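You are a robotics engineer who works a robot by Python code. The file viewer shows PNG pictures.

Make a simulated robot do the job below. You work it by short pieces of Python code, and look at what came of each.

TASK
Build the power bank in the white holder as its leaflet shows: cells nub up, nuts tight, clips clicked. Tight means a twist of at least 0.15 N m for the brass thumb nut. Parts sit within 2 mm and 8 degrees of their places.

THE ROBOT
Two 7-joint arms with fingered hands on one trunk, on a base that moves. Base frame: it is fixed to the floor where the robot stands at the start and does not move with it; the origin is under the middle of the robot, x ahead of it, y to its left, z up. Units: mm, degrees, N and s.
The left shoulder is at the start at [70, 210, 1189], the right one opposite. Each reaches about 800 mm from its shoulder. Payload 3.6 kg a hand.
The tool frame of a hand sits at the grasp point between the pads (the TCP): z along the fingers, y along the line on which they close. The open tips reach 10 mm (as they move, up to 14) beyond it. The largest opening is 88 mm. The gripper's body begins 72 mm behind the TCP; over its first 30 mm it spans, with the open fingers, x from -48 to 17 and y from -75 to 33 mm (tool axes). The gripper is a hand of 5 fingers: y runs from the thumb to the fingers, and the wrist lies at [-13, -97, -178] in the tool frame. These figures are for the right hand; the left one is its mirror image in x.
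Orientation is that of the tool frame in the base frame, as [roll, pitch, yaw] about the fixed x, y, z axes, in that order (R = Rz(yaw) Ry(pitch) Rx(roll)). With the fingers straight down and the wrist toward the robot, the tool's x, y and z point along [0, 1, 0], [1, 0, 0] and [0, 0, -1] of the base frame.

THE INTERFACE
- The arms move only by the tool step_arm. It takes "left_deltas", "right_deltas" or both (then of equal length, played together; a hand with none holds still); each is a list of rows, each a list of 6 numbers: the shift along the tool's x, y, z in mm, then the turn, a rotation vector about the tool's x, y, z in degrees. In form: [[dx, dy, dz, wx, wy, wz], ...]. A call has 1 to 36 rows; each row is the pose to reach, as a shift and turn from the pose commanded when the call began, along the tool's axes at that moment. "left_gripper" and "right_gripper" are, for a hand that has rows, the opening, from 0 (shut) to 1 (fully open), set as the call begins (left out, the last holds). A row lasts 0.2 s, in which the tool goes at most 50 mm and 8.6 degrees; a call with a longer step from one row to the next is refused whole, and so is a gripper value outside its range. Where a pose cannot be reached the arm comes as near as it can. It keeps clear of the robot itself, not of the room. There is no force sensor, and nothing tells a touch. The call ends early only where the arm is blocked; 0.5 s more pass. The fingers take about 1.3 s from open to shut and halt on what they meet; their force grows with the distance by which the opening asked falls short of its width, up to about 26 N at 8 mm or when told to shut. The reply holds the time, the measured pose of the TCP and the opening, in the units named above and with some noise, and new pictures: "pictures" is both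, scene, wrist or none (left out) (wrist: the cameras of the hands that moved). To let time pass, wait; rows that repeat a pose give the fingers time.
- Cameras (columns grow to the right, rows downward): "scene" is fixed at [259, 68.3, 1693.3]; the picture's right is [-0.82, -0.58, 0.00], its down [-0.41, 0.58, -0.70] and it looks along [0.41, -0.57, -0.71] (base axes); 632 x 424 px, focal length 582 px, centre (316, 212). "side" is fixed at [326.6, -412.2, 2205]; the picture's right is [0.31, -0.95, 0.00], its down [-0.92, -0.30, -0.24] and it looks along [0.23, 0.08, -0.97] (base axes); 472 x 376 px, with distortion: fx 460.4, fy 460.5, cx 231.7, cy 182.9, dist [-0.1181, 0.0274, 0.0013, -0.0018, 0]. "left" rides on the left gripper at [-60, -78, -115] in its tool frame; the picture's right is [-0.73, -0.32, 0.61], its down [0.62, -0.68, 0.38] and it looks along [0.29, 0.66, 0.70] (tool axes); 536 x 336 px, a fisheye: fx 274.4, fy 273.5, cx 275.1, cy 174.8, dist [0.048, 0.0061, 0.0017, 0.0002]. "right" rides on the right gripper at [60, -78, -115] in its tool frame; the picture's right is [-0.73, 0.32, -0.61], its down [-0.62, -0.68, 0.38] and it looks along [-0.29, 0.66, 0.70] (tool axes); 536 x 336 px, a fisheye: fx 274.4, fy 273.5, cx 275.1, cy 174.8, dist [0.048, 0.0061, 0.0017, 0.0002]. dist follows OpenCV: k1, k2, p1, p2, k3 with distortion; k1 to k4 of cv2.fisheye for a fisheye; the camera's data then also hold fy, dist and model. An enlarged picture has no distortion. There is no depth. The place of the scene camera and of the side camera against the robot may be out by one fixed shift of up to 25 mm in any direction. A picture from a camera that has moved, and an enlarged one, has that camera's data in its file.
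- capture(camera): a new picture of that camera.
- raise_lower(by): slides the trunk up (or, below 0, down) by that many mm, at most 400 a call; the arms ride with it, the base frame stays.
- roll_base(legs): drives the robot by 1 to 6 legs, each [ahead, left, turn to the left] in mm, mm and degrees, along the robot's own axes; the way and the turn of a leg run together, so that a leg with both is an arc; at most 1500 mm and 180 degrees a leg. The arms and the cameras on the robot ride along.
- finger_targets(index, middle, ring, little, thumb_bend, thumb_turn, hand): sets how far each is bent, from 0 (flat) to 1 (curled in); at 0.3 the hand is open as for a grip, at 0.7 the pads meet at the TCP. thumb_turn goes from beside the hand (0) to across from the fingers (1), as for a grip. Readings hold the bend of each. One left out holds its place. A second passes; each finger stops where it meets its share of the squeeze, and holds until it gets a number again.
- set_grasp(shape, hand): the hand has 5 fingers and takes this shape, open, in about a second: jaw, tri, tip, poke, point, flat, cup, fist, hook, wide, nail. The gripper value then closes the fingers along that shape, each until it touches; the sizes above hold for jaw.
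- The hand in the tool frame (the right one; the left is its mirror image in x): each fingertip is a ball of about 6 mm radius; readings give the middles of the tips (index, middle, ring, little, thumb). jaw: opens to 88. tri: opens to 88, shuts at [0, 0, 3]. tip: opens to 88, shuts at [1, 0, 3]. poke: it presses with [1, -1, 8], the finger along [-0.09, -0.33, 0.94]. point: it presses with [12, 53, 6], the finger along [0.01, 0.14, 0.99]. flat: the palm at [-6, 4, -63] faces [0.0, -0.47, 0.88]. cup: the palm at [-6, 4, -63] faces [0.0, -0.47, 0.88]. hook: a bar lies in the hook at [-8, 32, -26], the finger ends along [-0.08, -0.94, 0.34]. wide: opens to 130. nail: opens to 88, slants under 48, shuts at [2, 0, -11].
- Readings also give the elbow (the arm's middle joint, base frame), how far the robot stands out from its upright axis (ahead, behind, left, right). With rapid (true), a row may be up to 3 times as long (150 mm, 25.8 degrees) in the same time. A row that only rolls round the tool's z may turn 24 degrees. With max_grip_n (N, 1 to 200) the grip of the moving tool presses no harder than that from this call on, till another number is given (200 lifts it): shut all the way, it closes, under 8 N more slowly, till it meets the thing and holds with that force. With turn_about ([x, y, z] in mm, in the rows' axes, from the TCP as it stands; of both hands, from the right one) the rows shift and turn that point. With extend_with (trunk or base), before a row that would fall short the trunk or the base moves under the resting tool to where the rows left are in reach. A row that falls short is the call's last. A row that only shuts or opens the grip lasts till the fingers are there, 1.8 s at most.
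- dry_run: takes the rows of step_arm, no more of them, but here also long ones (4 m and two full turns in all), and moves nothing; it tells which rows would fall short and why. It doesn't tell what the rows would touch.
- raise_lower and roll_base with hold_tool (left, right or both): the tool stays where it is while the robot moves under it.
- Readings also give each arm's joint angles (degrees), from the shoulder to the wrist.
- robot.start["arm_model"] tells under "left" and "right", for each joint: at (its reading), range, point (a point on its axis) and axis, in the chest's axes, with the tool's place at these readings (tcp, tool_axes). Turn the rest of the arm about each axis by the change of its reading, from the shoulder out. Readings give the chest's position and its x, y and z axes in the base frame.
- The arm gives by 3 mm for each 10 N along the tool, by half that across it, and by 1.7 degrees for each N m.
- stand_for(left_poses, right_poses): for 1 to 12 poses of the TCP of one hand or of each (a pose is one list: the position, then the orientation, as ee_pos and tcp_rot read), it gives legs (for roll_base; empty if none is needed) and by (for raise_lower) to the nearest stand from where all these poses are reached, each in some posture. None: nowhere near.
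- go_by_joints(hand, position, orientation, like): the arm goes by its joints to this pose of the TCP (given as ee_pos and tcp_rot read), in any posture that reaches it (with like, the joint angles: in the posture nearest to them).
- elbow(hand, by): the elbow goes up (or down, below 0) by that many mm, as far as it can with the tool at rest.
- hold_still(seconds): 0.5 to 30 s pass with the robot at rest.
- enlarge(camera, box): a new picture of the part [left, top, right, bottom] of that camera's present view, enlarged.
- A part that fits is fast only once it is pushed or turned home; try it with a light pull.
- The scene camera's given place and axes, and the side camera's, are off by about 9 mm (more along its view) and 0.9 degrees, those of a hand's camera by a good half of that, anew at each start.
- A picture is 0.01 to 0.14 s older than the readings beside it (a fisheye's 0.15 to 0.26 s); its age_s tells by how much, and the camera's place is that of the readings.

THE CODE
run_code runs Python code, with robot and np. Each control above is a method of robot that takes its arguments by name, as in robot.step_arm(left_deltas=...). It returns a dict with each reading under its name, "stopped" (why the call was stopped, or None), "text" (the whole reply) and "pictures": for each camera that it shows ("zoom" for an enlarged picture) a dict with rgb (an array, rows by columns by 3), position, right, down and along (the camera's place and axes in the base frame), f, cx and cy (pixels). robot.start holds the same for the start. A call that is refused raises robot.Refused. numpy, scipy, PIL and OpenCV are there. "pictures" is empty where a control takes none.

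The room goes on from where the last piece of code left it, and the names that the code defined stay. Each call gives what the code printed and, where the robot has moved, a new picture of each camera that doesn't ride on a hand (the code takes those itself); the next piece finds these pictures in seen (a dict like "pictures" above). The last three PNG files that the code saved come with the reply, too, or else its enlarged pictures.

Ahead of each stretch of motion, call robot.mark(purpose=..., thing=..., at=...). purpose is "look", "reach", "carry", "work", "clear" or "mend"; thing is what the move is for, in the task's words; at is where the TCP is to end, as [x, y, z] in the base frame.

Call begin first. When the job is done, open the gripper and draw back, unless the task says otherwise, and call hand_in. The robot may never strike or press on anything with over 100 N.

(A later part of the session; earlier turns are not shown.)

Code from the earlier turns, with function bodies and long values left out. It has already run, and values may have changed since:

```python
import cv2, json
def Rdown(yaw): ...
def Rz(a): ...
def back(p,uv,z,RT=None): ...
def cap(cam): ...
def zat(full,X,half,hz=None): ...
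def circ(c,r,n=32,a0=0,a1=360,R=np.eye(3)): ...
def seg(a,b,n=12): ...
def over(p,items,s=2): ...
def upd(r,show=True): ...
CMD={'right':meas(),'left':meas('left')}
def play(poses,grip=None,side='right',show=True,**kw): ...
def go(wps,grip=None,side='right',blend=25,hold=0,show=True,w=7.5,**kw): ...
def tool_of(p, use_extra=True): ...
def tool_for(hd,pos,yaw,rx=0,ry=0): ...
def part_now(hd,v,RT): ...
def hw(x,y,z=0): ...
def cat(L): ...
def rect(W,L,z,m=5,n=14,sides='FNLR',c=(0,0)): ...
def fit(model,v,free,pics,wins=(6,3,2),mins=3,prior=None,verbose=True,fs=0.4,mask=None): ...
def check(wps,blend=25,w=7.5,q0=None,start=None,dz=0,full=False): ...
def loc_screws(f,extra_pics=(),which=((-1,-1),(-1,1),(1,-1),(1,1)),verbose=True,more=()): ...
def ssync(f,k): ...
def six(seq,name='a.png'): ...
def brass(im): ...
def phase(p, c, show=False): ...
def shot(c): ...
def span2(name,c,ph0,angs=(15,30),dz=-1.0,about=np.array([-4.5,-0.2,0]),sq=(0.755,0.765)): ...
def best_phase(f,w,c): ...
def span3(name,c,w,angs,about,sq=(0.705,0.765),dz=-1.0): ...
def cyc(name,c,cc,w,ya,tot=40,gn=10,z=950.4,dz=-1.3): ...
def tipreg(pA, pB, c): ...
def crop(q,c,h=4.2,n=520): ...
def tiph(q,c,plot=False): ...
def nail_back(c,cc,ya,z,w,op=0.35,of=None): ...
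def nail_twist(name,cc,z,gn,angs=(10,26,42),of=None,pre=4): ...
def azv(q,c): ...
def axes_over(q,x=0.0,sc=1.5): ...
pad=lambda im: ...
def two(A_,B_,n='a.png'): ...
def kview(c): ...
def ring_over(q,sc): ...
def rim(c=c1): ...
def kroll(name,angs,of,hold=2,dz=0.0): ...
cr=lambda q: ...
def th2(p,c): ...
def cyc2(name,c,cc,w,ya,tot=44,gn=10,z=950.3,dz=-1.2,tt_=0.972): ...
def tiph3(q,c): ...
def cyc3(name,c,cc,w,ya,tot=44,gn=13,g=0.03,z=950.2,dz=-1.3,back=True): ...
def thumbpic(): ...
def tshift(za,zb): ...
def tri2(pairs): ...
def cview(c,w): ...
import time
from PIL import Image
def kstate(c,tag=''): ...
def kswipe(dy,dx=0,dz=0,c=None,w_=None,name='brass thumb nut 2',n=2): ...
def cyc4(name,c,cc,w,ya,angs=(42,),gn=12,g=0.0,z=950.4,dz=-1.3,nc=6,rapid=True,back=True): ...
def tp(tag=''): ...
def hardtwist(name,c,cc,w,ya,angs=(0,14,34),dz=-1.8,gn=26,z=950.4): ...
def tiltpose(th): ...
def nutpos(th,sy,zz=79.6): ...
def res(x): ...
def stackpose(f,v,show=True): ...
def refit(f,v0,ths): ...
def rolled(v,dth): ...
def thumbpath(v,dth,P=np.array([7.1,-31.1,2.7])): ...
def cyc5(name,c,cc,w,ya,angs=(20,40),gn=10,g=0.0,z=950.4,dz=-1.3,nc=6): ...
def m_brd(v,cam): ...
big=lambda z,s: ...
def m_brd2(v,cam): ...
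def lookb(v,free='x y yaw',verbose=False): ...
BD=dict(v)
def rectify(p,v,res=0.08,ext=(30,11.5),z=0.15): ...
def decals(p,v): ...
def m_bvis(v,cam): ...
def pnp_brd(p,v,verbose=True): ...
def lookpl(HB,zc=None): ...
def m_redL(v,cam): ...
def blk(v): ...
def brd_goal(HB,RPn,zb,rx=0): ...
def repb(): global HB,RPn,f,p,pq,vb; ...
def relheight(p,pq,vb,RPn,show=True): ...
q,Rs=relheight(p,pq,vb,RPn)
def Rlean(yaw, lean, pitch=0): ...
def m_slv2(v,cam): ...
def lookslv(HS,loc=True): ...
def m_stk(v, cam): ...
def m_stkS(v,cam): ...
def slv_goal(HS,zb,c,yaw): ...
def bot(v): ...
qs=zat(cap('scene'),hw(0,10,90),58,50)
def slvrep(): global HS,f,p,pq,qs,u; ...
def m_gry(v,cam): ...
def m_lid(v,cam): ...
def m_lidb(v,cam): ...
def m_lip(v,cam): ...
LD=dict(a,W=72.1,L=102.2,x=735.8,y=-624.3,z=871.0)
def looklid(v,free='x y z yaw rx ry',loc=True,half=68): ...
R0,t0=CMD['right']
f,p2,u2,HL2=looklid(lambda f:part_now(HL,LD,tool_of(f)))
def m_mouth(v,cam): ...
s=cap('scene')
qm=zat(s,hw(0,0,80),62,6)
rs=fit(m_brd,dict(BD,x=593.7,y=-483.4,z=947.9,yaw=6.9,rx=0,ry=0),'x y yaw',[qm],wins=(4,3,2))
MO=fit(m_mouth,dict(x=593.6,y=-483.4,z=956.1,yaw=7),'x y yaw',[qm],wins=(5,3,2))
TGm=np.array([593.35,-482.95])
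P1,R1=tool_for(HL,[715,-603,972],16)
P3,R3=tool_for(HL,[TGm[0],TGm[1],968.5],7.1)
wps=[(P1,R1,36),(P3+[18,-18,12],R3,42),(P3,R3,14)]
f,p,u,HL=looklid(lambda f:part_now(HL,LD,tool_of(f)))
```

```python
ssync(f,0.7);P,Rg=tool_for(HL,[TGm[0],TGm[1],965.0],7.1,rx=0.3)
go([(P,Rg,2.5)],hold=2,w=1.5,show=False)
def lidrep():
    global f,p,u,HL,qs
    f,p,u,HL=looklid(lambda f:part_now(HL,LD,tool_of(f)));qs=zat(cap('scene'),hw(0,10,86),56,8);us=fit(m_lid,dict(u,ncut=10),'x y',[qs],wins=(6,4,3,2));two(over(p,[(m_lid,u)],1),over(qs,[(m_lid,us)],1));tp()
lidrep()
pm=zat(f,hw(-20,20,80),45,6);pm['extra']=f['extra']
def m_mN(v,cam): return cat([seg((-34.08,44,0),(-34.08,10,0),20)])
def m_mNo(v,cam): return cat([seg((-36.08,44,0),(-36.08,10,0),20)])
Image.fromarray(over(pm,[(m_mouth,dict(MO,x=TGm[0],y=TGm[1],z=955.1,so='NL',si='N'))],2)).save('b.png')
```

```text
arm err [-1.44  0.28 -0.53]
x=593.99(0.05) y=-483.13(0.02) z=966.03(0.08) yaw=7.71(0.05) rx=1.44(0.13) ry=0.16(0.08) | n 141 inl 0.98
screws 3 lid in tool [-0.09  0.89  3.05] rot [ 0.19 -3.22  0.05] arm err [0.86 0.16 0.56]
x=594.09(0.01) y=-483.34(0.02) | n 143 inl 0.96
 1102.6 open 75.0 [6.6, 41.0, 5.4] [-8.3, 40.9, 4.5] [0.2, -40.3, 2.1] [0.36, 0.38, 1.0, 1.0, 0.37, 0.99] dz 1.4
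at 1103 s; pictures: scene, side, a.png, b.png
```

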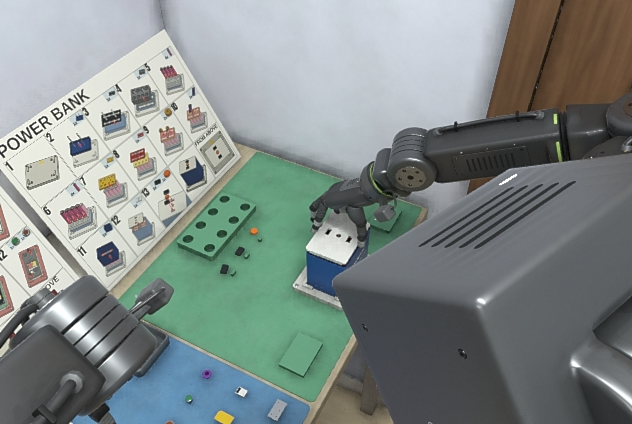

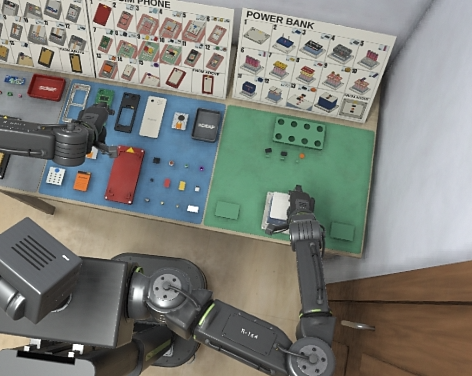

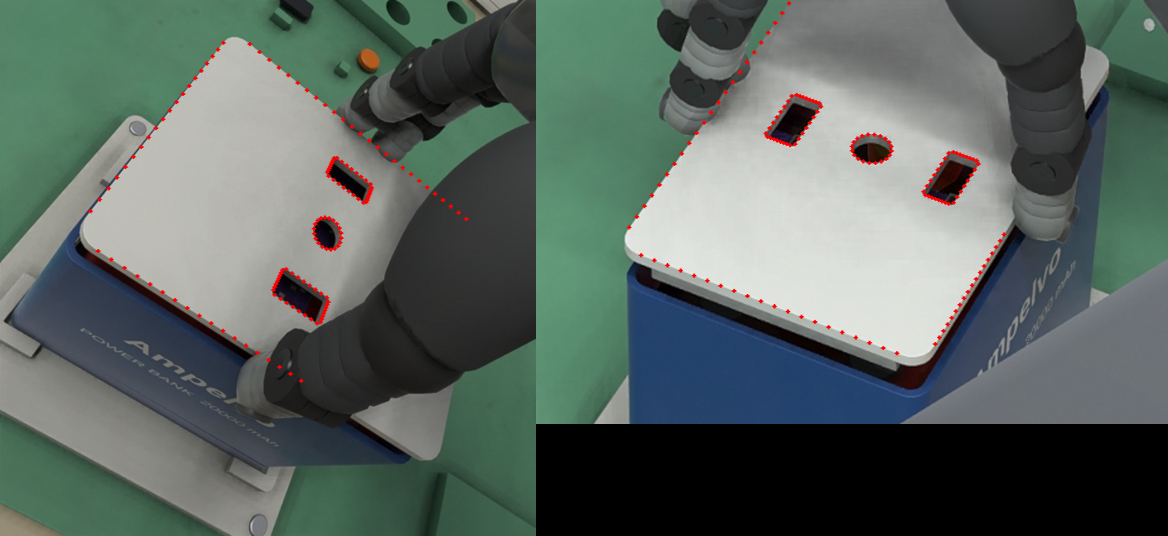

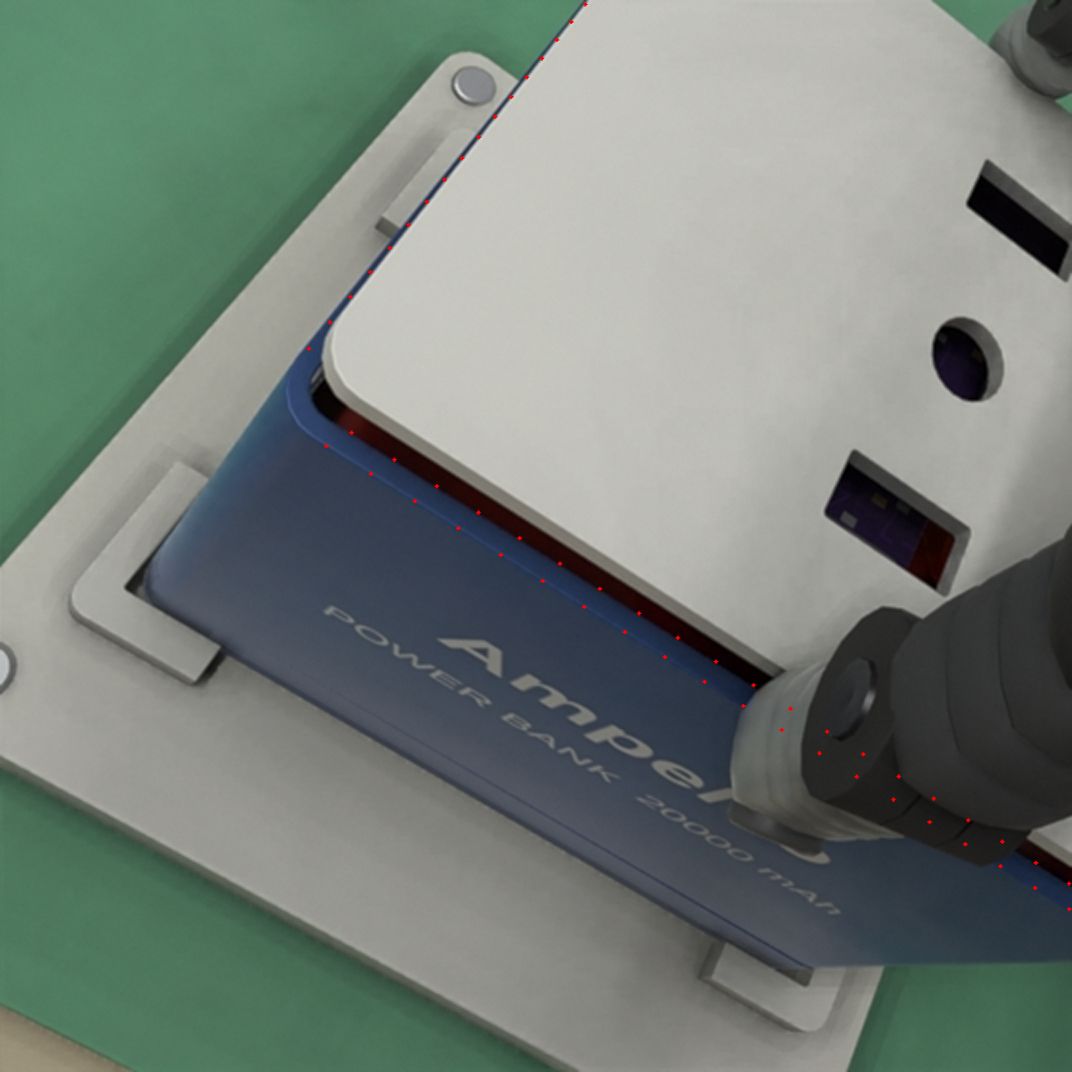

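```python
TGm=np.array([593.1,-482.7]);ssync(f,0.8);P,Rg=tool_for(HL,[TGm[0],TGm[1],964.8],7.25,rx=0.3)
go([(P,Rg,1.5)],hold=2,w=1.0,show=False);lidrep()
```

```text
arm err [0.86 0.16 0.56]
x=593.51(0.05) y=-482.56(0.02) z=964.86(0.08) yaw=6.35(0.05) rx=0.27(0.13) ry=0.07(0.08) | n 141 inl 0.97
screws 3 lid in tool [0.24 1.   3.22] rot [ 0.05 -3.17  0.61] arm err [ 0.35 -0.2   0.21]
x=593.66(0.01) y=-482.91(0.02) | n 143 inl 0.97
 1103.5 open 75.2 [6.4, 42.0, 4.7] [-8.3, 40.9, 4.5] [0.2, -40.3, 2.1] [0.36, 0.38, 1.0, 1.0, 0.37, 0.98] dz 1.8
at 1104 s; pictures: scene, side, a.png
```

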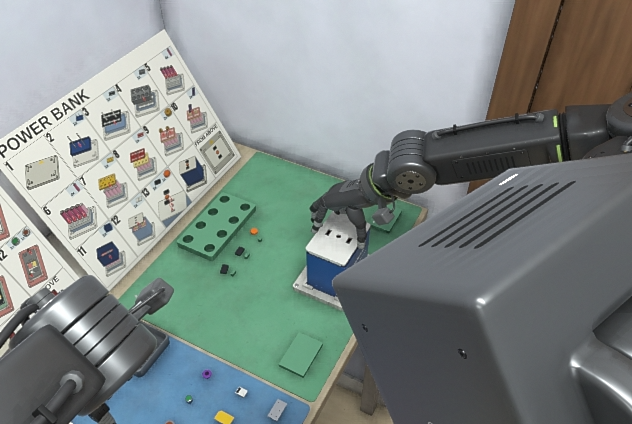

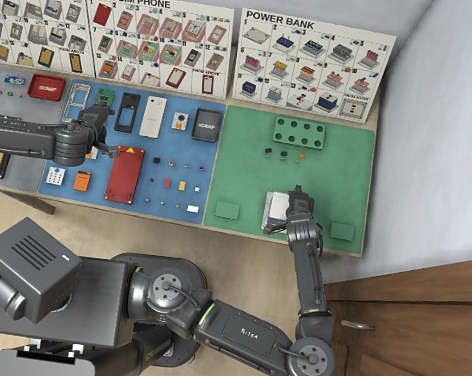

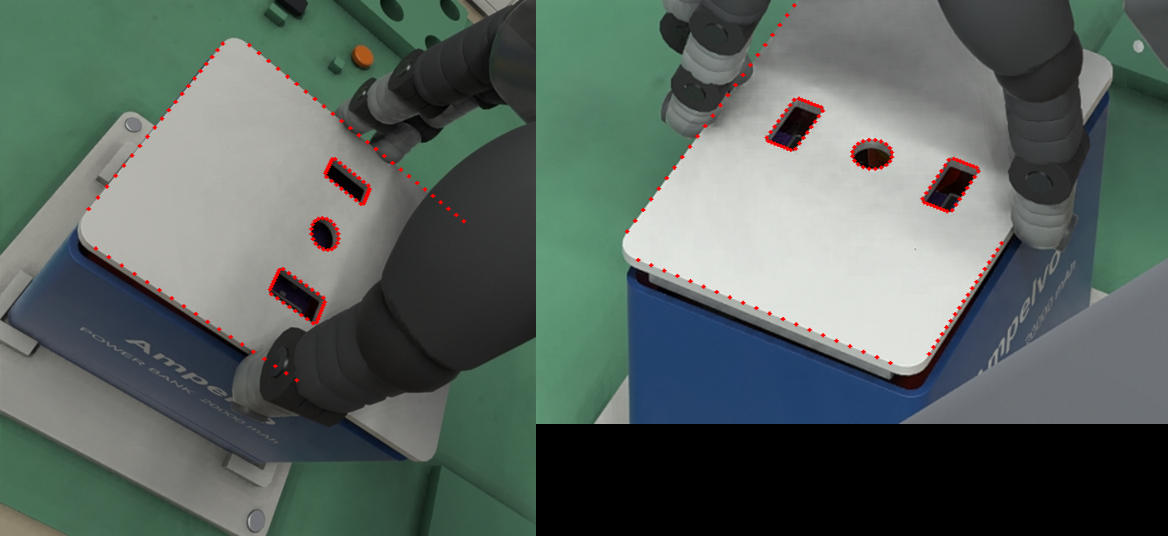

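```python
R0,t0=CMD['right'];d=np.array([-0.35,-0.1,0])
robot.mark(purpose='carry',thing='white lid',at=list(map(float,t0+d+[0,0,-4.5])))
play([(Rz(a)@R0,t0+d+[0,0,-h]) for a,h in((0.6,0.2),(0.65,1.0),(0.85,2.0),(0.6,3.2),(0.7,4.5),(0.7,4.5),(0.7,4.5))],show=False);lidrep()
```

```text
x=592.73(0.05) y=-482.39(0.02) z=961.40(0.08) yaw=7.33(0.05) rx=2.14(0.12) ry=0.21(0.08) | n 141 inl 0.97
screws 3 lid in tool [0.28 0.92 2.92] rot [ 0.09 -1.45  0.67] arm err [0.02 0.03 0.95]
x=592.42(0.02) y=-482.21(0.03) | n 127 inl 0.79
 1105.0 open 75.2 [6.4, 42.0, 4.7] [-8.3, 40.9, 4.5] [1.2, -39.3, 2.7] [0.36, 0.38, 1.0, 1.0, 0.37, 0.98] dz 0.6
at 1105 s; pictures: scene, side, a.png
```

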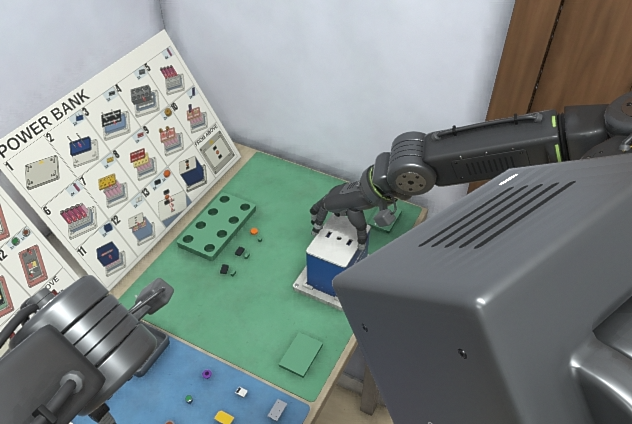

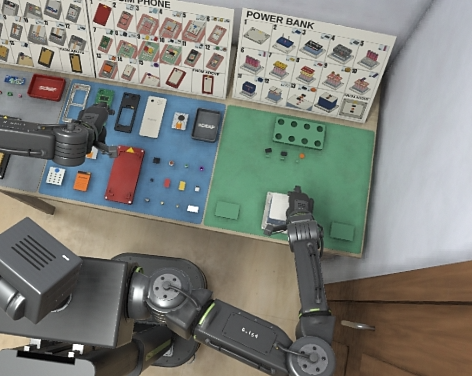

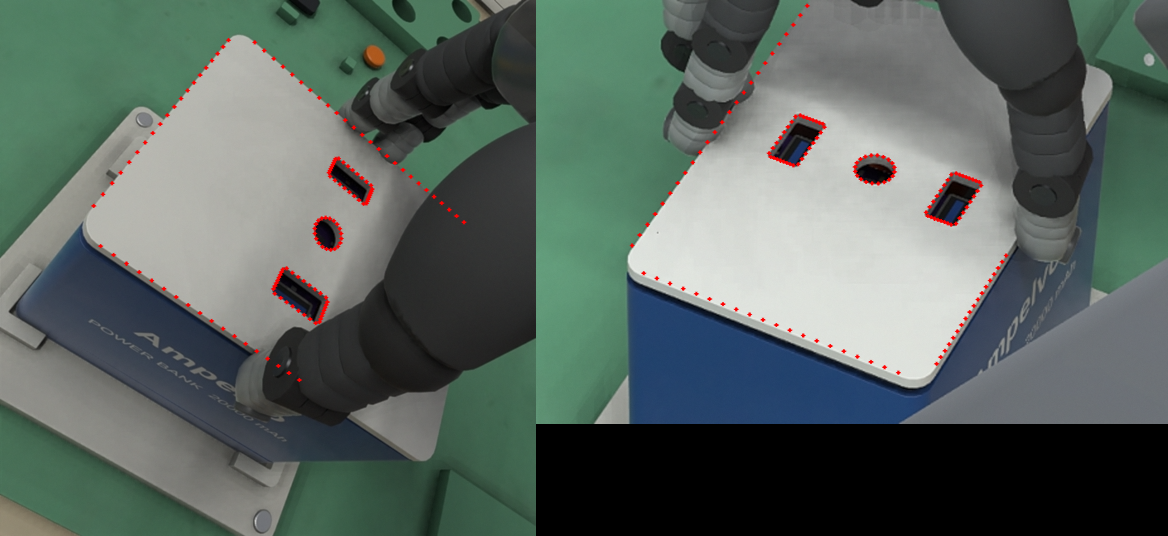

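```python
s=cap('scene');qs=zat(s,hw(0,0,86),66,8)
def m_lidS(v,cam):
    if cam[2]>400: 
        v=dict(v,ncut=12);X,T,P_=cat([m_lid(v,cam),seg((-36.05,-32,0),(-36.05,-45,0),8)]);return X+np.array([0.2,-0.35,0]),T,P_
    return cat([m_lid(v,cam),seg((-36.05,-36,0),(-36.05,-45,0),6),seg((-30,-51.1,0),(-18,-51.1,0),8)])
uj=fit(m_lidS,u,'x y z yaw rx ry',[p,qs],wins=(6,4,3,2));u1=fit(m_lidS,uj,'x y z yaw rx ry',[p],wins=(4,3,2))
z1=zat(f,hw(-36,-40,84),14,6);z2=zat(s,hw(-36,-40,84),16,6);two(over(p,[(m_lidS,uj)],1),over(qs,[(m_lidS,uj)],1));two(z1['rgb'],z2['rgb'],'b.png')
```

```text
x=592.45(0.02) y=-482.46(0.02) z=960.83(0.04) yaw=7.36(0.04) rx=0.81(0.06) ry=0.03(0.06) | n 284 inl 0.70
x=592.76(0.05) y=-482.39(0.02) z=961.37(0.07) yaw=7.36(0.04) rx=2.18(0.09) ry=0.19(0.07) | n 155 inl 0.97
at 1105 s; pictures: a.png, b.png
```

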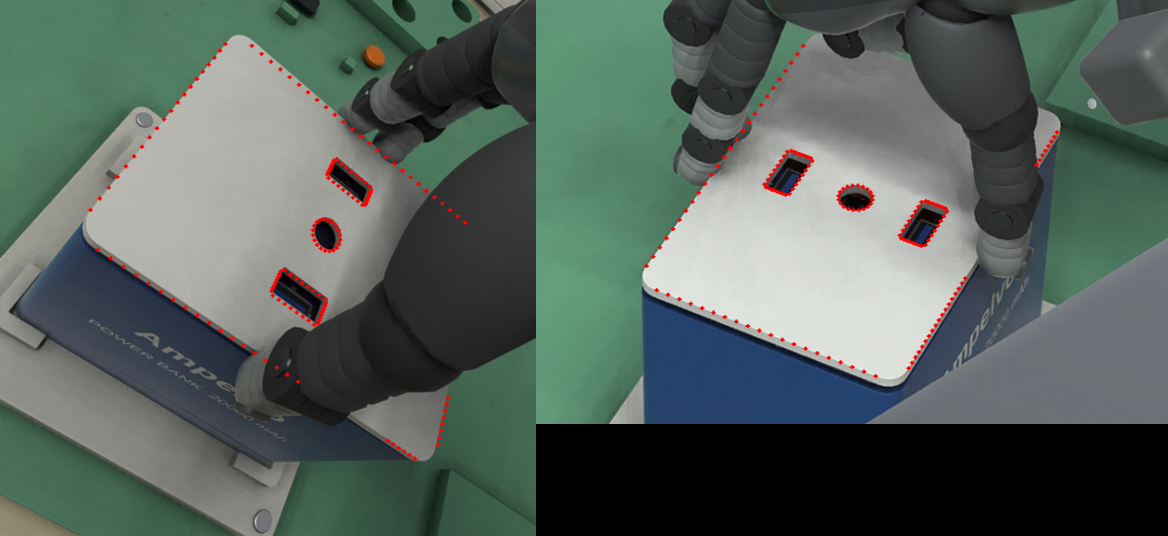

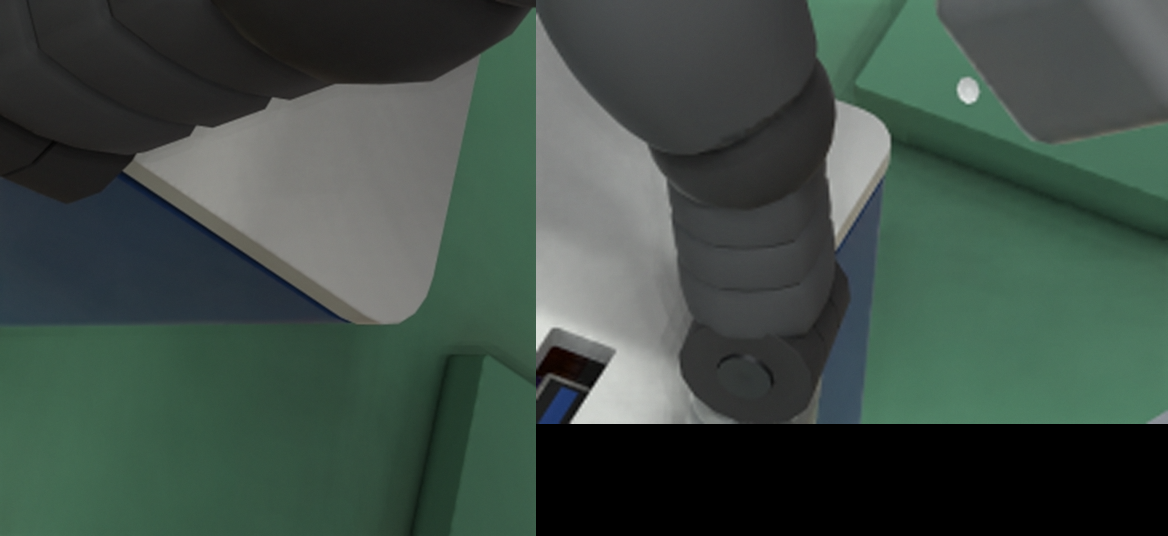

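```python
R0,t0=CMD['right'];robot.mark(purpose='work',thing='white lid',at=list(map(float,t0+[0,0,-5.5])))
play([(R0,t0+[0.1,0,-h]) for h in(1.8,3.6,5.5,5.5,5.5)],show=False);lidrep()
s=cap('scene');z2=zat(s,hw(0,51,84),40,4);z1=zat(f,hw(-36,30,84),22,4);two(z1['rgb'],z2['rgb'],'b.png')
```

```text
x=593.07(0.06) y=-482.54(0.02) z=958.66(0.08) yaw=7.31(0.05) rx=0.01(0.12) ry=-0.10(0.08) | n 138 inl 0.96
screws 3 lid in tool [-0.49  1.15  1.26] rot [-0.07 -3.45  0.69] arm err [-0.1   0.72  2.1 ]
x=593.15(0.01) y=-482.73(0.02) | n 147 inl 0.97
 1106.1 open 75.0 [6.4, 42.0, 4.7] [-8.0, 40.3, 4.2] [0.3, -39.1, 2.8] [0.35, 0.39, 1.0, 1.0, 0.37, 0.99] dz 2.6
at 1106 s; pictures: scene, side, a.png, b.png
```

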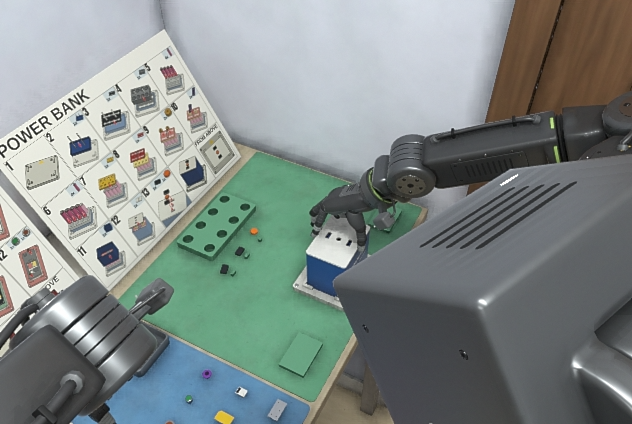

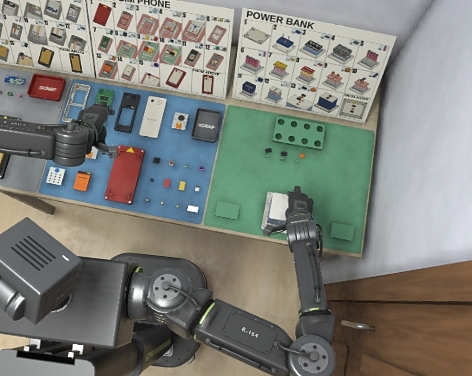

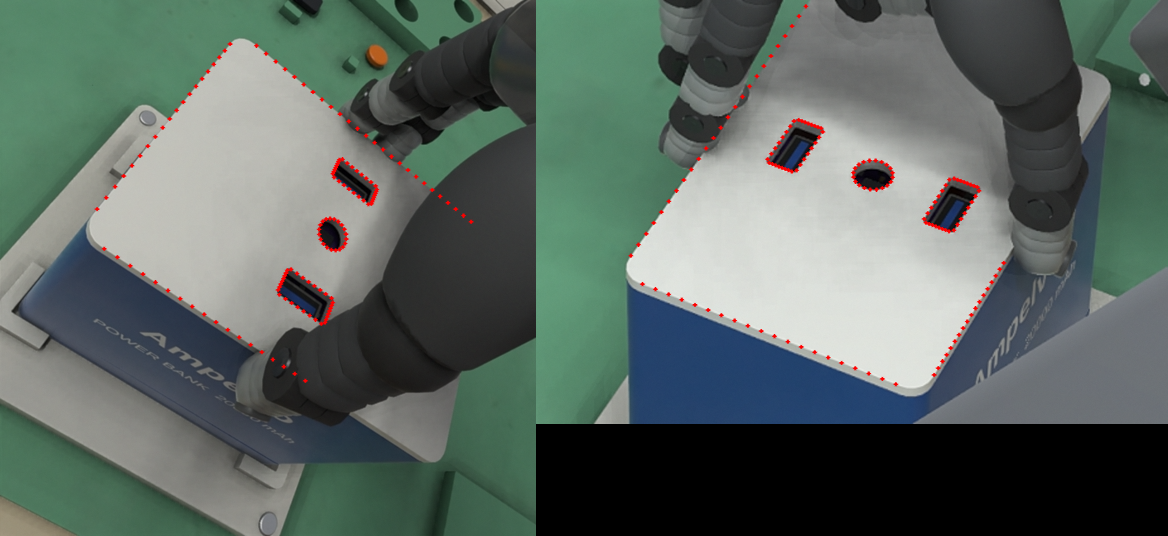

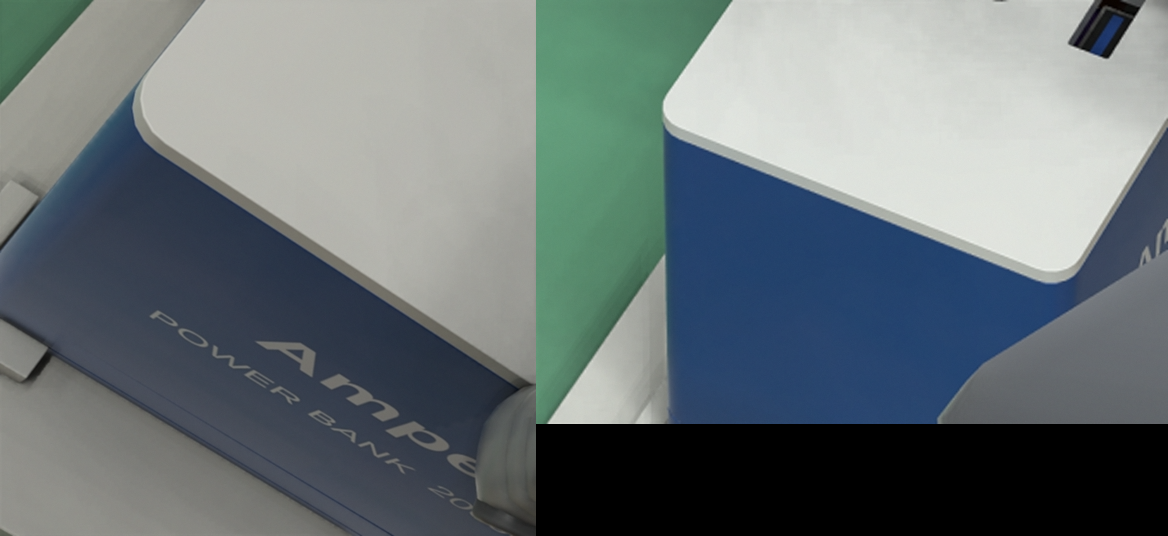

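```python
LIDP=dict(u);R0,t0=CMD['right'];robot.mark(purpose='work',thing='white lid',at=list(map(float,t0+[0,0,7])))
play([(R0,t0+[0,0,h]) for h in(2.5,5,7,7,7)],show=False);lidrep()
s=cap('scene');z2=zat(s,hw(0,51,84),40,4);z1=zat(f,hw(-36,30,84),22,4);two(z1['rgb'],z2['rgb'],'b.png')
```

```text
x=592.98(0.05) y=-482.49(0.02) z=958.70(0.08) yaw=7.26(0.05) rx=-0.08(0.13) ry=-0.13(0.08) | n 138 inl 0.97
screws 3 lid in tool [-0.15  1.32  4.75] rot [-0.28 -3.58  0.71] arm err [-0.28  0.2  -1.39]
x=593.11(0.01) y=-482.77(0.02) | n 143 inl 0.99
 1107.3 open 73.8 [6.1, 40.1, 5.2] [-8.0, 40.3, 4.2] [0.3, -39.1, 2.8] [0.36, 0.39, 1.0, 1.0, 0.39, 0.98] dz -0.0
at 1107 s; pictures: scene, side, a.png, b.png
```

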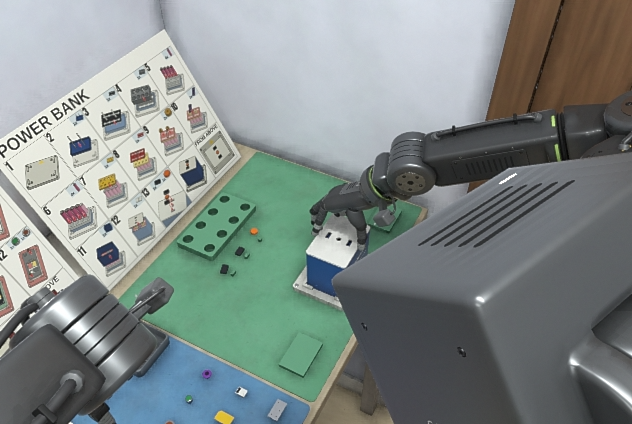

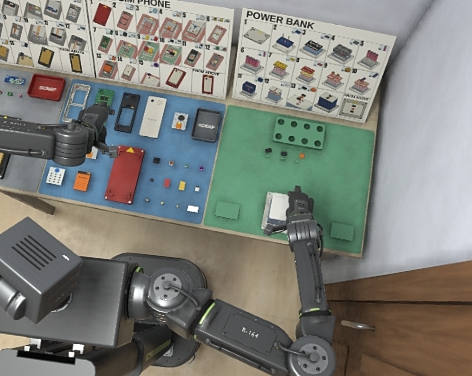

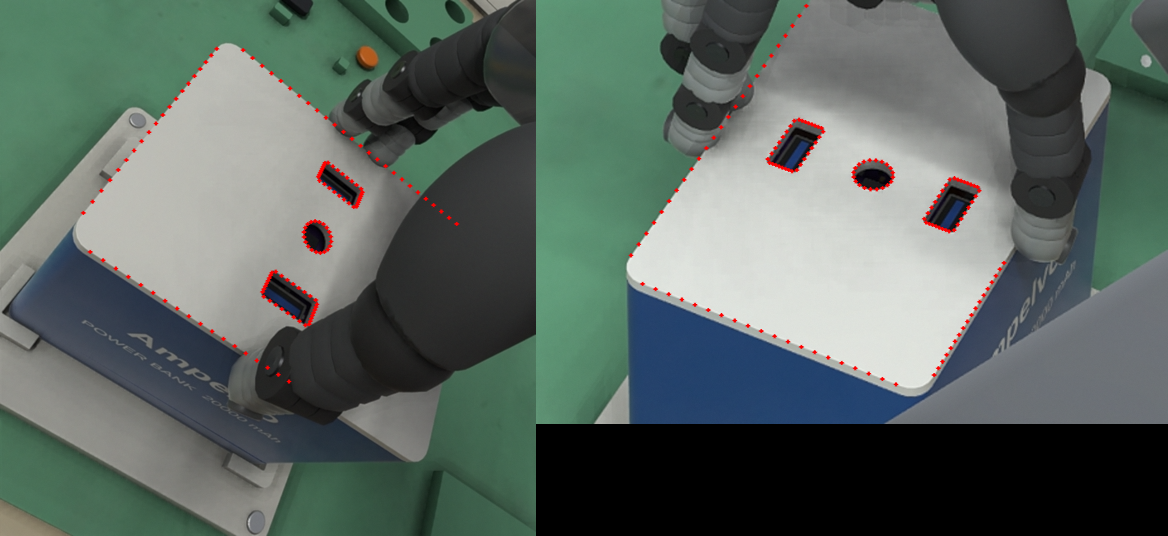

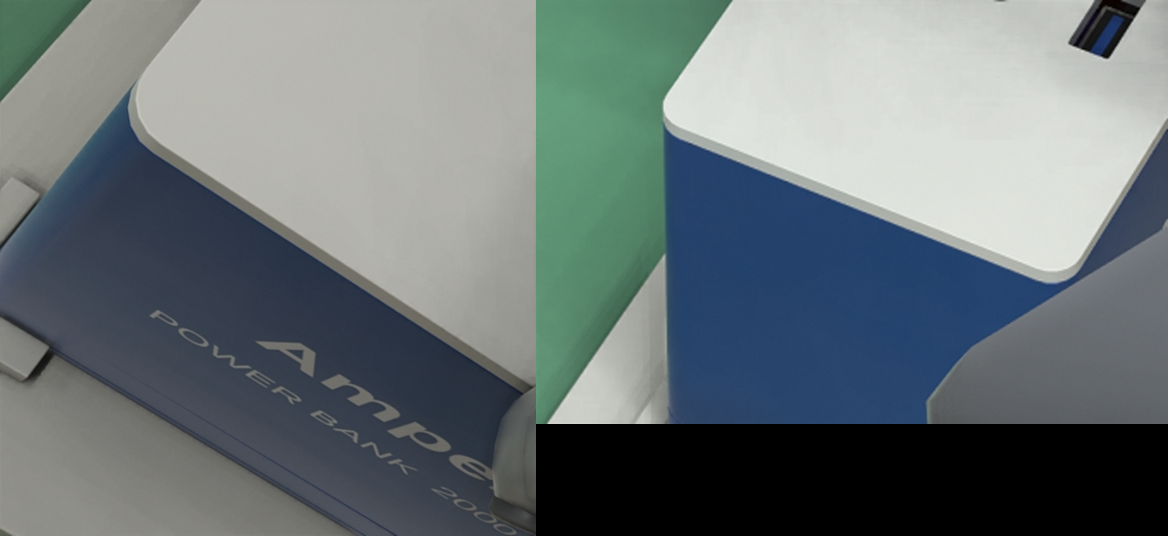

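```python
LIDP=dict(u,x=593.03,y=-482.52,z=958.68,yaw=7.29,rx=0,ry=0)
s=cap('scene');PT3=[np.array([765,-378,866.]),np.array([770,-426,866.]),np.array([779,-480,866.])]
ZS=[zat(s,c,24,5) for c in PT3];ZH=[zat(f,c,24,5) for c in PT3]
for z_ in ZH: z_['extra']=f['extra']
Image.fromarray(np.hstack([z_['rgb'] for z_ in ZS])).save('a.png');six(ZH,'b.png')
sd_=cap('side');Image.fromarray(cv2.resize(zat(sd_,[770,-430,866],75,5)['rgb'],None,fx=2,fy=2)).save('c.png')
```

```text
at 1107 s; pictures: a.png, b.png, c.png
```

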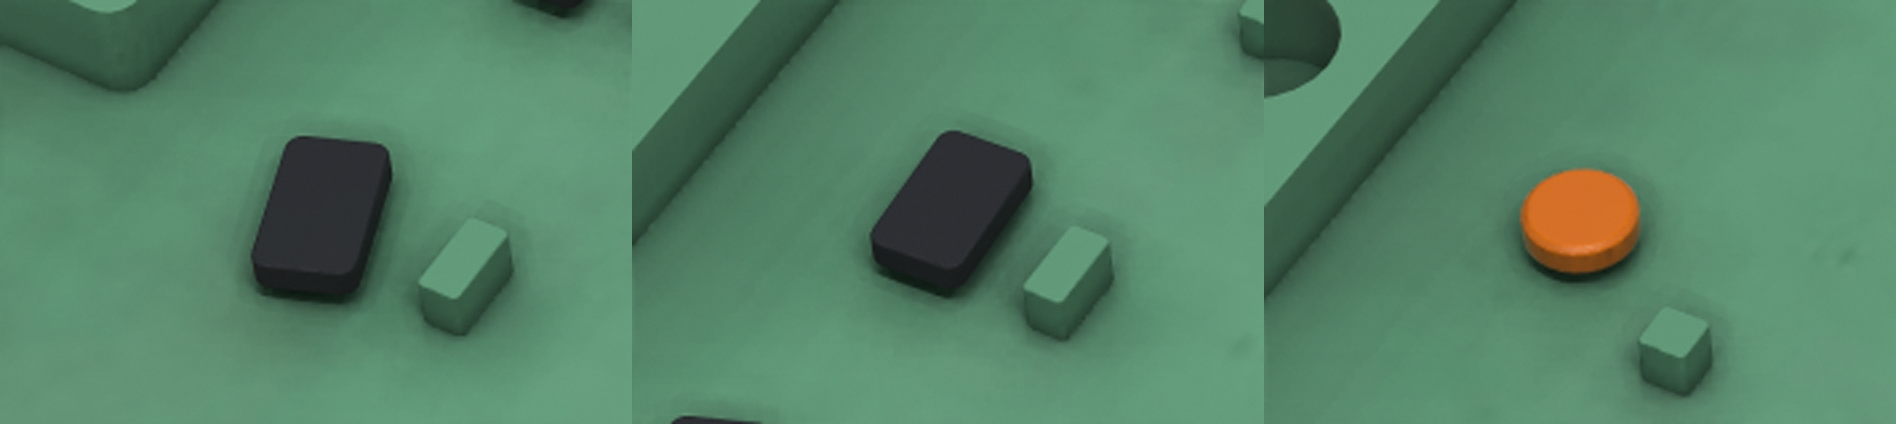

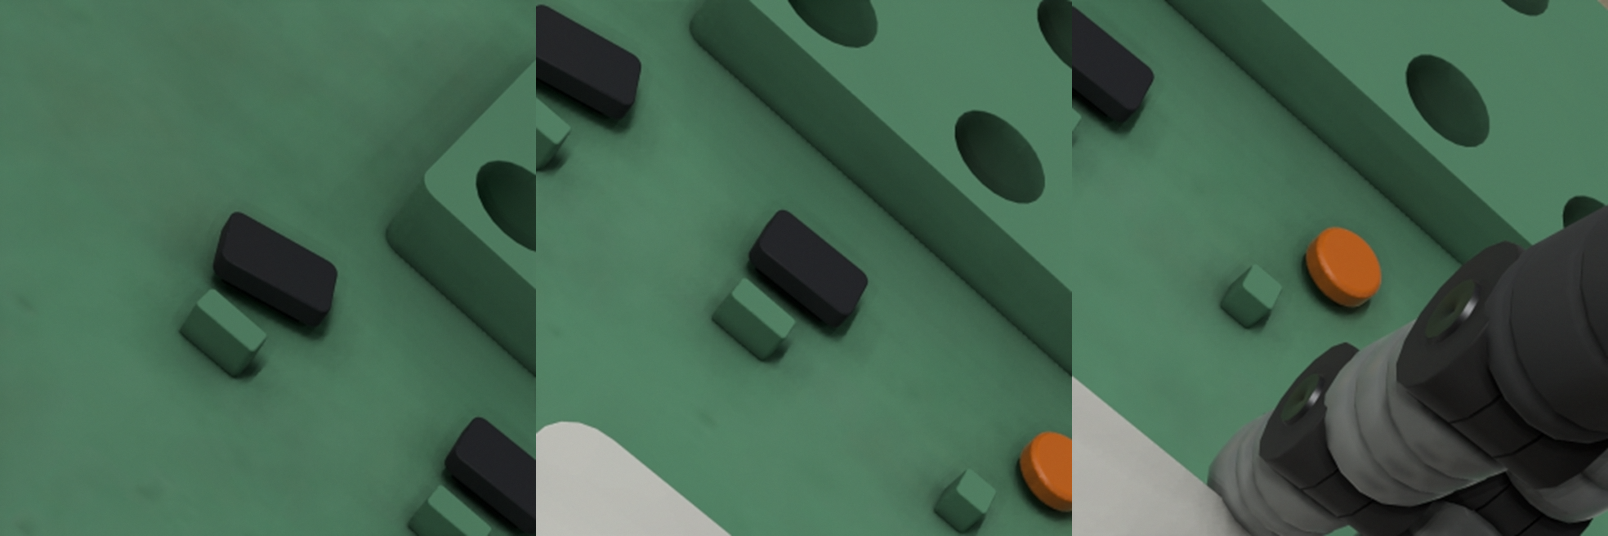

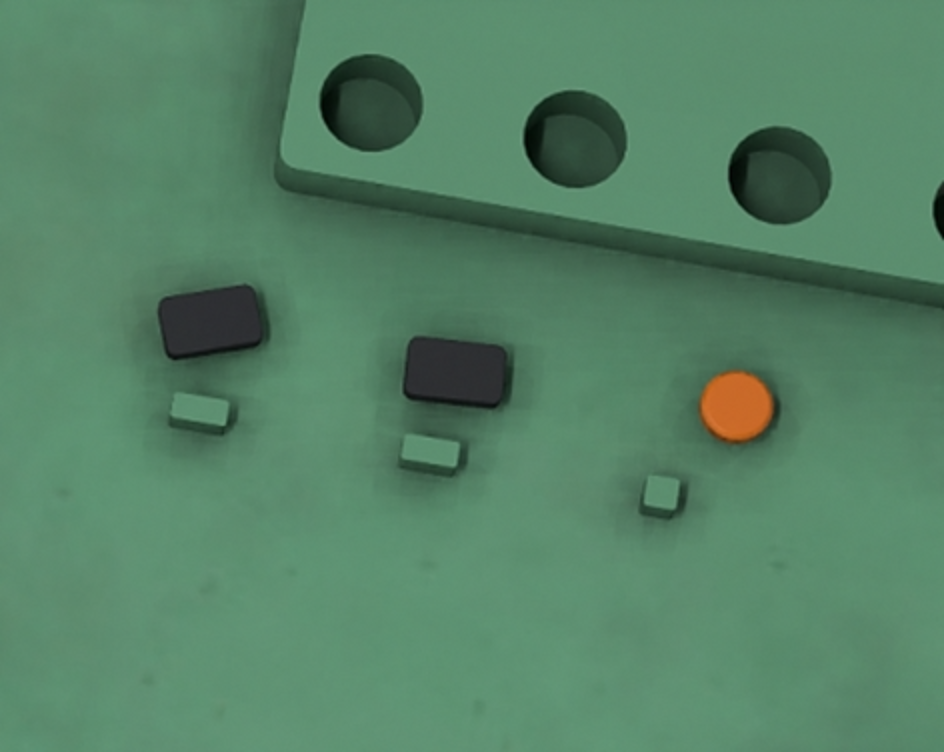

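```python
def rrect(W,L,r,z,n=10,corners=True):
    out=[rect(W,L,z,m=r+0.2,n=n)]
    if corners:
        for sx,sy,a in((1,1,0),(-1,1,90),(-1,-1,180),(1,-1,270)): out.append(circ((sx*(W/2-r),sy*(L/2-r),z),r,3,a+20,a+70))
    return cat(out)
def silh(c,cam,top):
    X,T,P_=c;n=np.c_[T[:,1],-T[:,0]];n*=np.sign((n*X[:,:2]).sum(1))[:,None];fr=((cam[:2]-X[:,:2])*n).sum(1)>0;k=~fr if top else fr;return X[k],T[k],P_[k]
def m_cap(v,cam):
    cs=v.get('camfix',cam);t=rrect(v['W'],v['L'],v['r'],0);b=rrect(v['W'],v['L'],v['r'],-v['th'])
    X,T,P_=t;n=np.c_[T[:,1],-T[:,0]];n*=np.sign((n*X[:,:2]).sum(1))[:,None];fr=((cam[:2]-X[:,:2])*n).sum(1)>0
    return np.where(fr[:,None],b[0],X),T,P_
def m_captop(v,cam): return rrect(v['W'],v['L'],v['r'],0)
def m_btn(v,cam):
    X,T,P_=cat([circ((0,0,0),v['r'],40)]);fr=((cam[:2]-X[:,:2])*X[:,:2]).sum(1)>0;X=X.copy();X[:,2]=np.where(fr,-v['th'],0);return X,T,P_
pts=[((322,205),(280,252)),((952-632,199),(815-536,256)),((1581-1264,211),(1347-1072,262))];CP=[]
for i,(a,b) in enumerate(pts): X,e=tri2([(ZS[i],a),(ZH[i],b)]);print(X.round(1),e);CP.append(X)
for i,(a,b) in enumerate([((464,258),(231,318)),((1067-632,264),(763-536,307)),((1675-1264,332),(1259-1072,287))]): X,e=tri2([(ZS[i],a),(ZH[i],b)]);print('block',X.round(1),e)
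CAPS=[]
for i,yw in((0,27),(1,14)):
    v=dict(x=CP[i][0],y=CP[i][1],z=CP[i][2],yaw=yw,W=12,L=19,r=2,th=4);v=fit(m_cap,v,'x y yaw',[ZS[i],ZH[i]],wins=(10,6,4));v=fit(m_cap,v,'x y z yaw W L th',[ZS[i],ZH[i]],wins=(4,3,2));CAPS.append(v)
BT=dict(x=CP[2][0],y=CP[2][1],z=CP[2][2],yaw=0,r=6.7,th=3.5);BT=fit(m_btn,BT,'x y z r th',[ZS[2],ZH[2]],wins=(8,5,3,2))
Image.fromarray(np.hstack([over(ZS[0],[(m_cap,CAPS[0])],1),over(ZS[1],[(m_cap,CAPS[1])],1),over(ZS[2],[(m_btn,BT)],1)])).save('a.png')
print('rack near-left corner',tri2([(ZS[0],(112,10)),(ZH[0],(425,180))]), back(ZH[1],np.array([[752-536,2.],[1071-536,290]]),877).round(0))
```

```text
[ 763.9 -376.7  870.3] [0.26, 0.26]
[ 768.8 -425.   869.8] [0.18, 0.18]
[ 779.2 -479.2  868. ] [0.27, 0.27]
block [ 746.7 -380.6  868.8] [0.0, 0.0]
block [ 752.2 -425.4  868.7] [0.03, 0.03]
block [ 757.7 -470.1  868.3] [0.31, 0.31]
x=763.93(0.04) y=-376.54(0.04) yaw=27.10(0.38) | n 69 inl 0.67
x=765.06(0.02) y=-377.56(0.02) z=868.44(0.04) yaw=27.33(0.14) W=11.92(0.04) L=18.95(0.04) th=3.68(0.06) | n 100 inl 0.93
x=768.92(0.04) y=-425.16(0.04) yaw=10.46(0.42) | n 88 inl 0.36
x=769.73(0.03) y=-425.59(0.02) z=868.43(0.05) yaw=10.83(0.15) W=11.94(0.05) L=18.97(0.04) th=3.61(0.07) | n 99 inl 0.96
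x=779.70(0.04) y=-479.42(0.03) z=867.86(0.06) r=6.92(0.02) th=3.23(0.07) | n 80 inl 0.93
rack near-left corner (array([ 798.23, -381.49,  875.76]), [0.03, 0.03]) [[ 795. -388.  877.]
 [ 804. -460.  877.]]
at 1107 s; pictures: a.png
```

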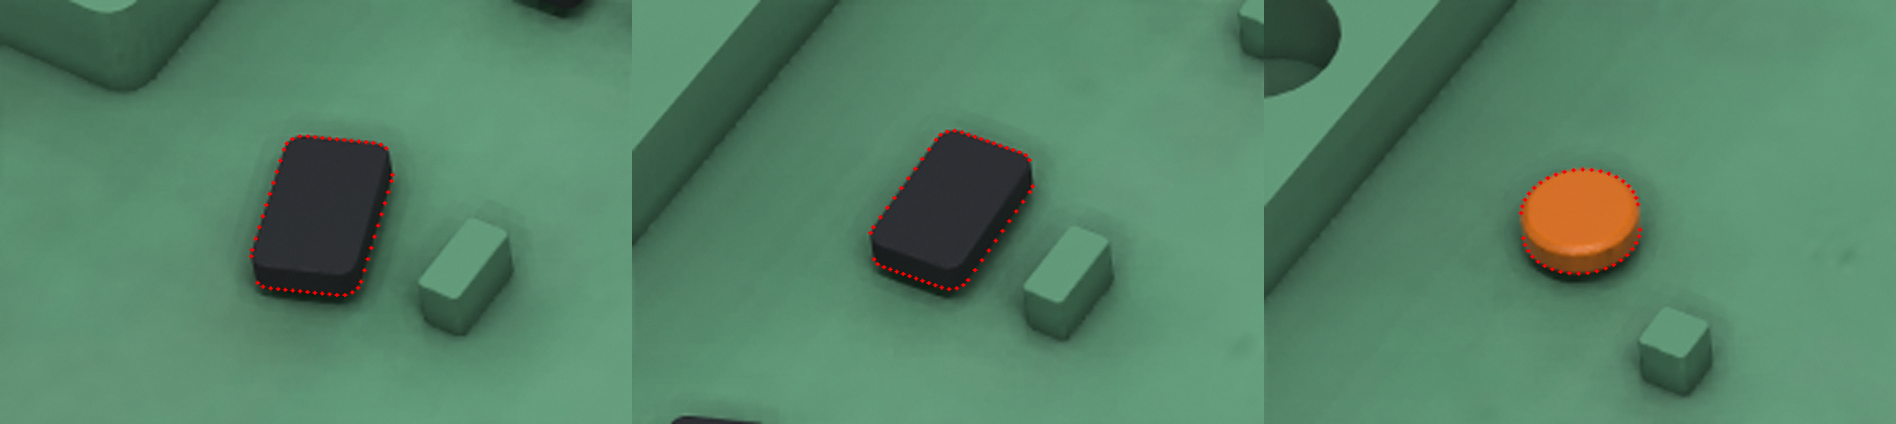

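```python
S0_=robot.start['pictures'];print(S0_.keys())
a=S0_['scene']['rgb'][215:290,205:280];b=s['rgb'][215:290,205:280]
two(cv2.resize(a,None,fx=8,fy=8,interpolation=cv2.INTER_CUBIC),cv2.resize(b,None,fx=8,fy=8,interpolation=cv2.INTER_CUBIC))
R0,t0=CMD['right'];w0=[(t0+[0,0,25],R0,12)]
for nm,c,yaw in(('cap1',CAPS[0],54),('cap2',CAPS[1],49),('btn',BT,55)):
    t=np.array([c['x'],c['y'],861.]);print(nm);check(w0+[(t+[-30,-10,110],Rdown(yaw-8),35),(t+[0,0,30],Rdown(yaw),25),(t,Rdown(yaw),10)])
print('place btn');check(w0+[(np.array([593,-482.5,975.]),Rdown(67),20),(np.array([593,-482.5,955.]),Rdown(67),10)])
```

```text
dict_keys(['scene', 'right', 'left', 'side'])
cap1
rows 15 min|q6| 30 max step 10 margin 19 err 0.0 end q [ 62.  69. -86.  75. 118. -39. -56.] elbow [ 459. -524. 1160.]
cap2
rows 14 min|q6| 30 max step 12 margin 19 err 0.0 end q [ 62.  70. -87.  70. 125. -39. -60.] elbow [ 452. -530. 1164.]
btn
rows 15 min|q6| 30 max step 14 margin 19 err 0.0 end q [ 63.  66. -88.  50. 137. -53. -82.] elbow [ 471. -514. 1156.]
place btn
rows 13 min|q6| 30 max step 16 margin 19 err 0.0 end q [  82.  106. -101.  102.  126.  -56.  -76.] elbow [ 290. -589. 1226.]
at 1107 s; pictures: a.png
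```

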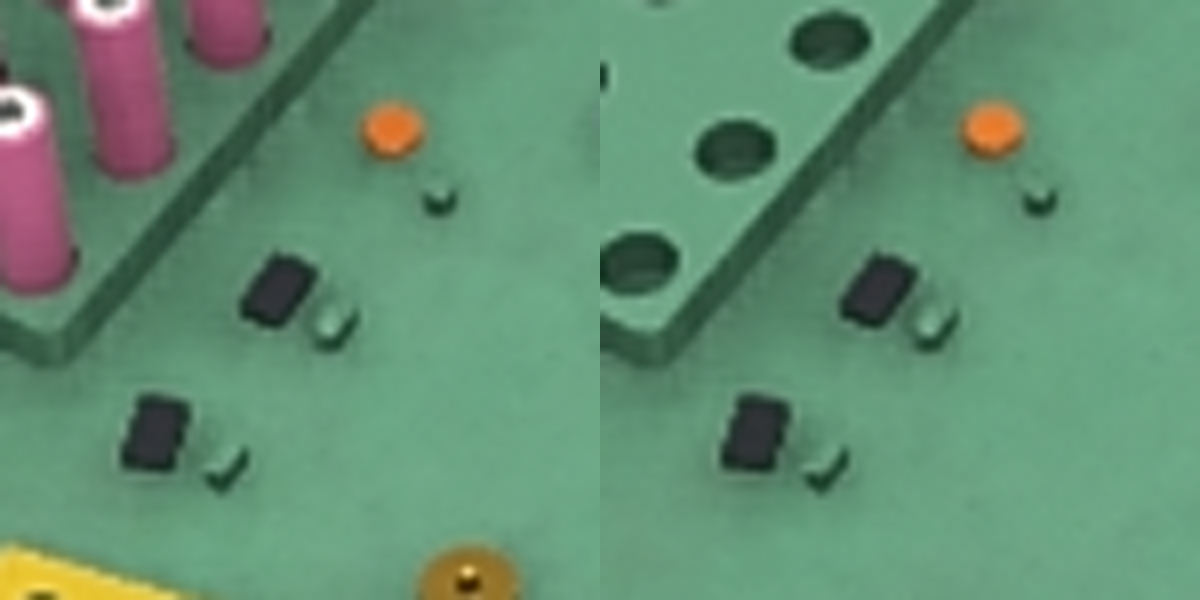

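```python
R0,t0=CMD['right'];robot.mark(purpose='clear',thing='white lid',at=list(map(float,t0+[0,0,22])))
play([(R0,t0+[0,0,-0.5]),(R0,t0+[0,0,0.5])],grip=0.97,show=False)
c=CAPS[0];Rc=Rdown(55);tc=np.array([c['x'],c['y'],893.])
robot.mark(purpose='reach',thing='black cap 1',at=[c['x'],c['y'],861])
wps=[(t0+[0,0,24],R0,14),(np.array([720,-410,978.]),Rdown(40),38),(tc,Rc,26)];check(wps)
go(wps);upd(robot.set_grasp(shape='nail',hand='right'),False)
go([(tc+[0,0,-16],Rc,4)],grip=0.25,hold=2,max_grip_n=12);tp()
time.sleep(0.25);f=cap('right');obs=loc_screws(f);p=zat(f,[c['x']-6,c['y'],868],26,6);p['extra']=f['extra'];s=cap('scene');q=zat(s,[c['x'],c['y'],872],36,10)
two(over(p,[(m_cap,c)],1),q['rgb'])
```

```text
rows 11 min|q6| 30 max step 10 margin 19 err 0.0 end q [ 66.  71. -86.  78. 117. -42. -53.] elbow [ 454. -530. 1173.]
t 1111.7 stop None pos [765.4, -379.1, 893.4] rot [-179.8, 0.2, 144.6] open 85.1 q [67.2, 72.0, -87.4, 80.4, 115.5, -41.9, -51.0] elbow [450.9, -531.9, 1174.2] chest z 1221.4
   off cmd [ 0.34 -1.54  0.4 ] [-0.28 -0.05 -0.4 ]
t 1114.8 stop None pos [765.3, -378.5, 876.6] rot [-179.6, 0.1, 145.2] open 21.0 q [64.9, 70.6, -87.0, 78.3, 116.9, -40.8, -53.7] elbow [455.2, -528.2, 1165.8] chest z 1221.4
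   off cmd [ 0.24 -0.94 -0.4 ] [-0.39  0.15  0.2 ]
 1114.8 open 21.0 [2.4, 15.1, -9.6] [-7.4, -3.7, -39.4] [0.9, -18.3, -11.3] [0.71, 0.93, 0.95, 0.97, 0.5, 1.0] dz -0.4
at 1115 s; pictures: scene, side, a.png
```

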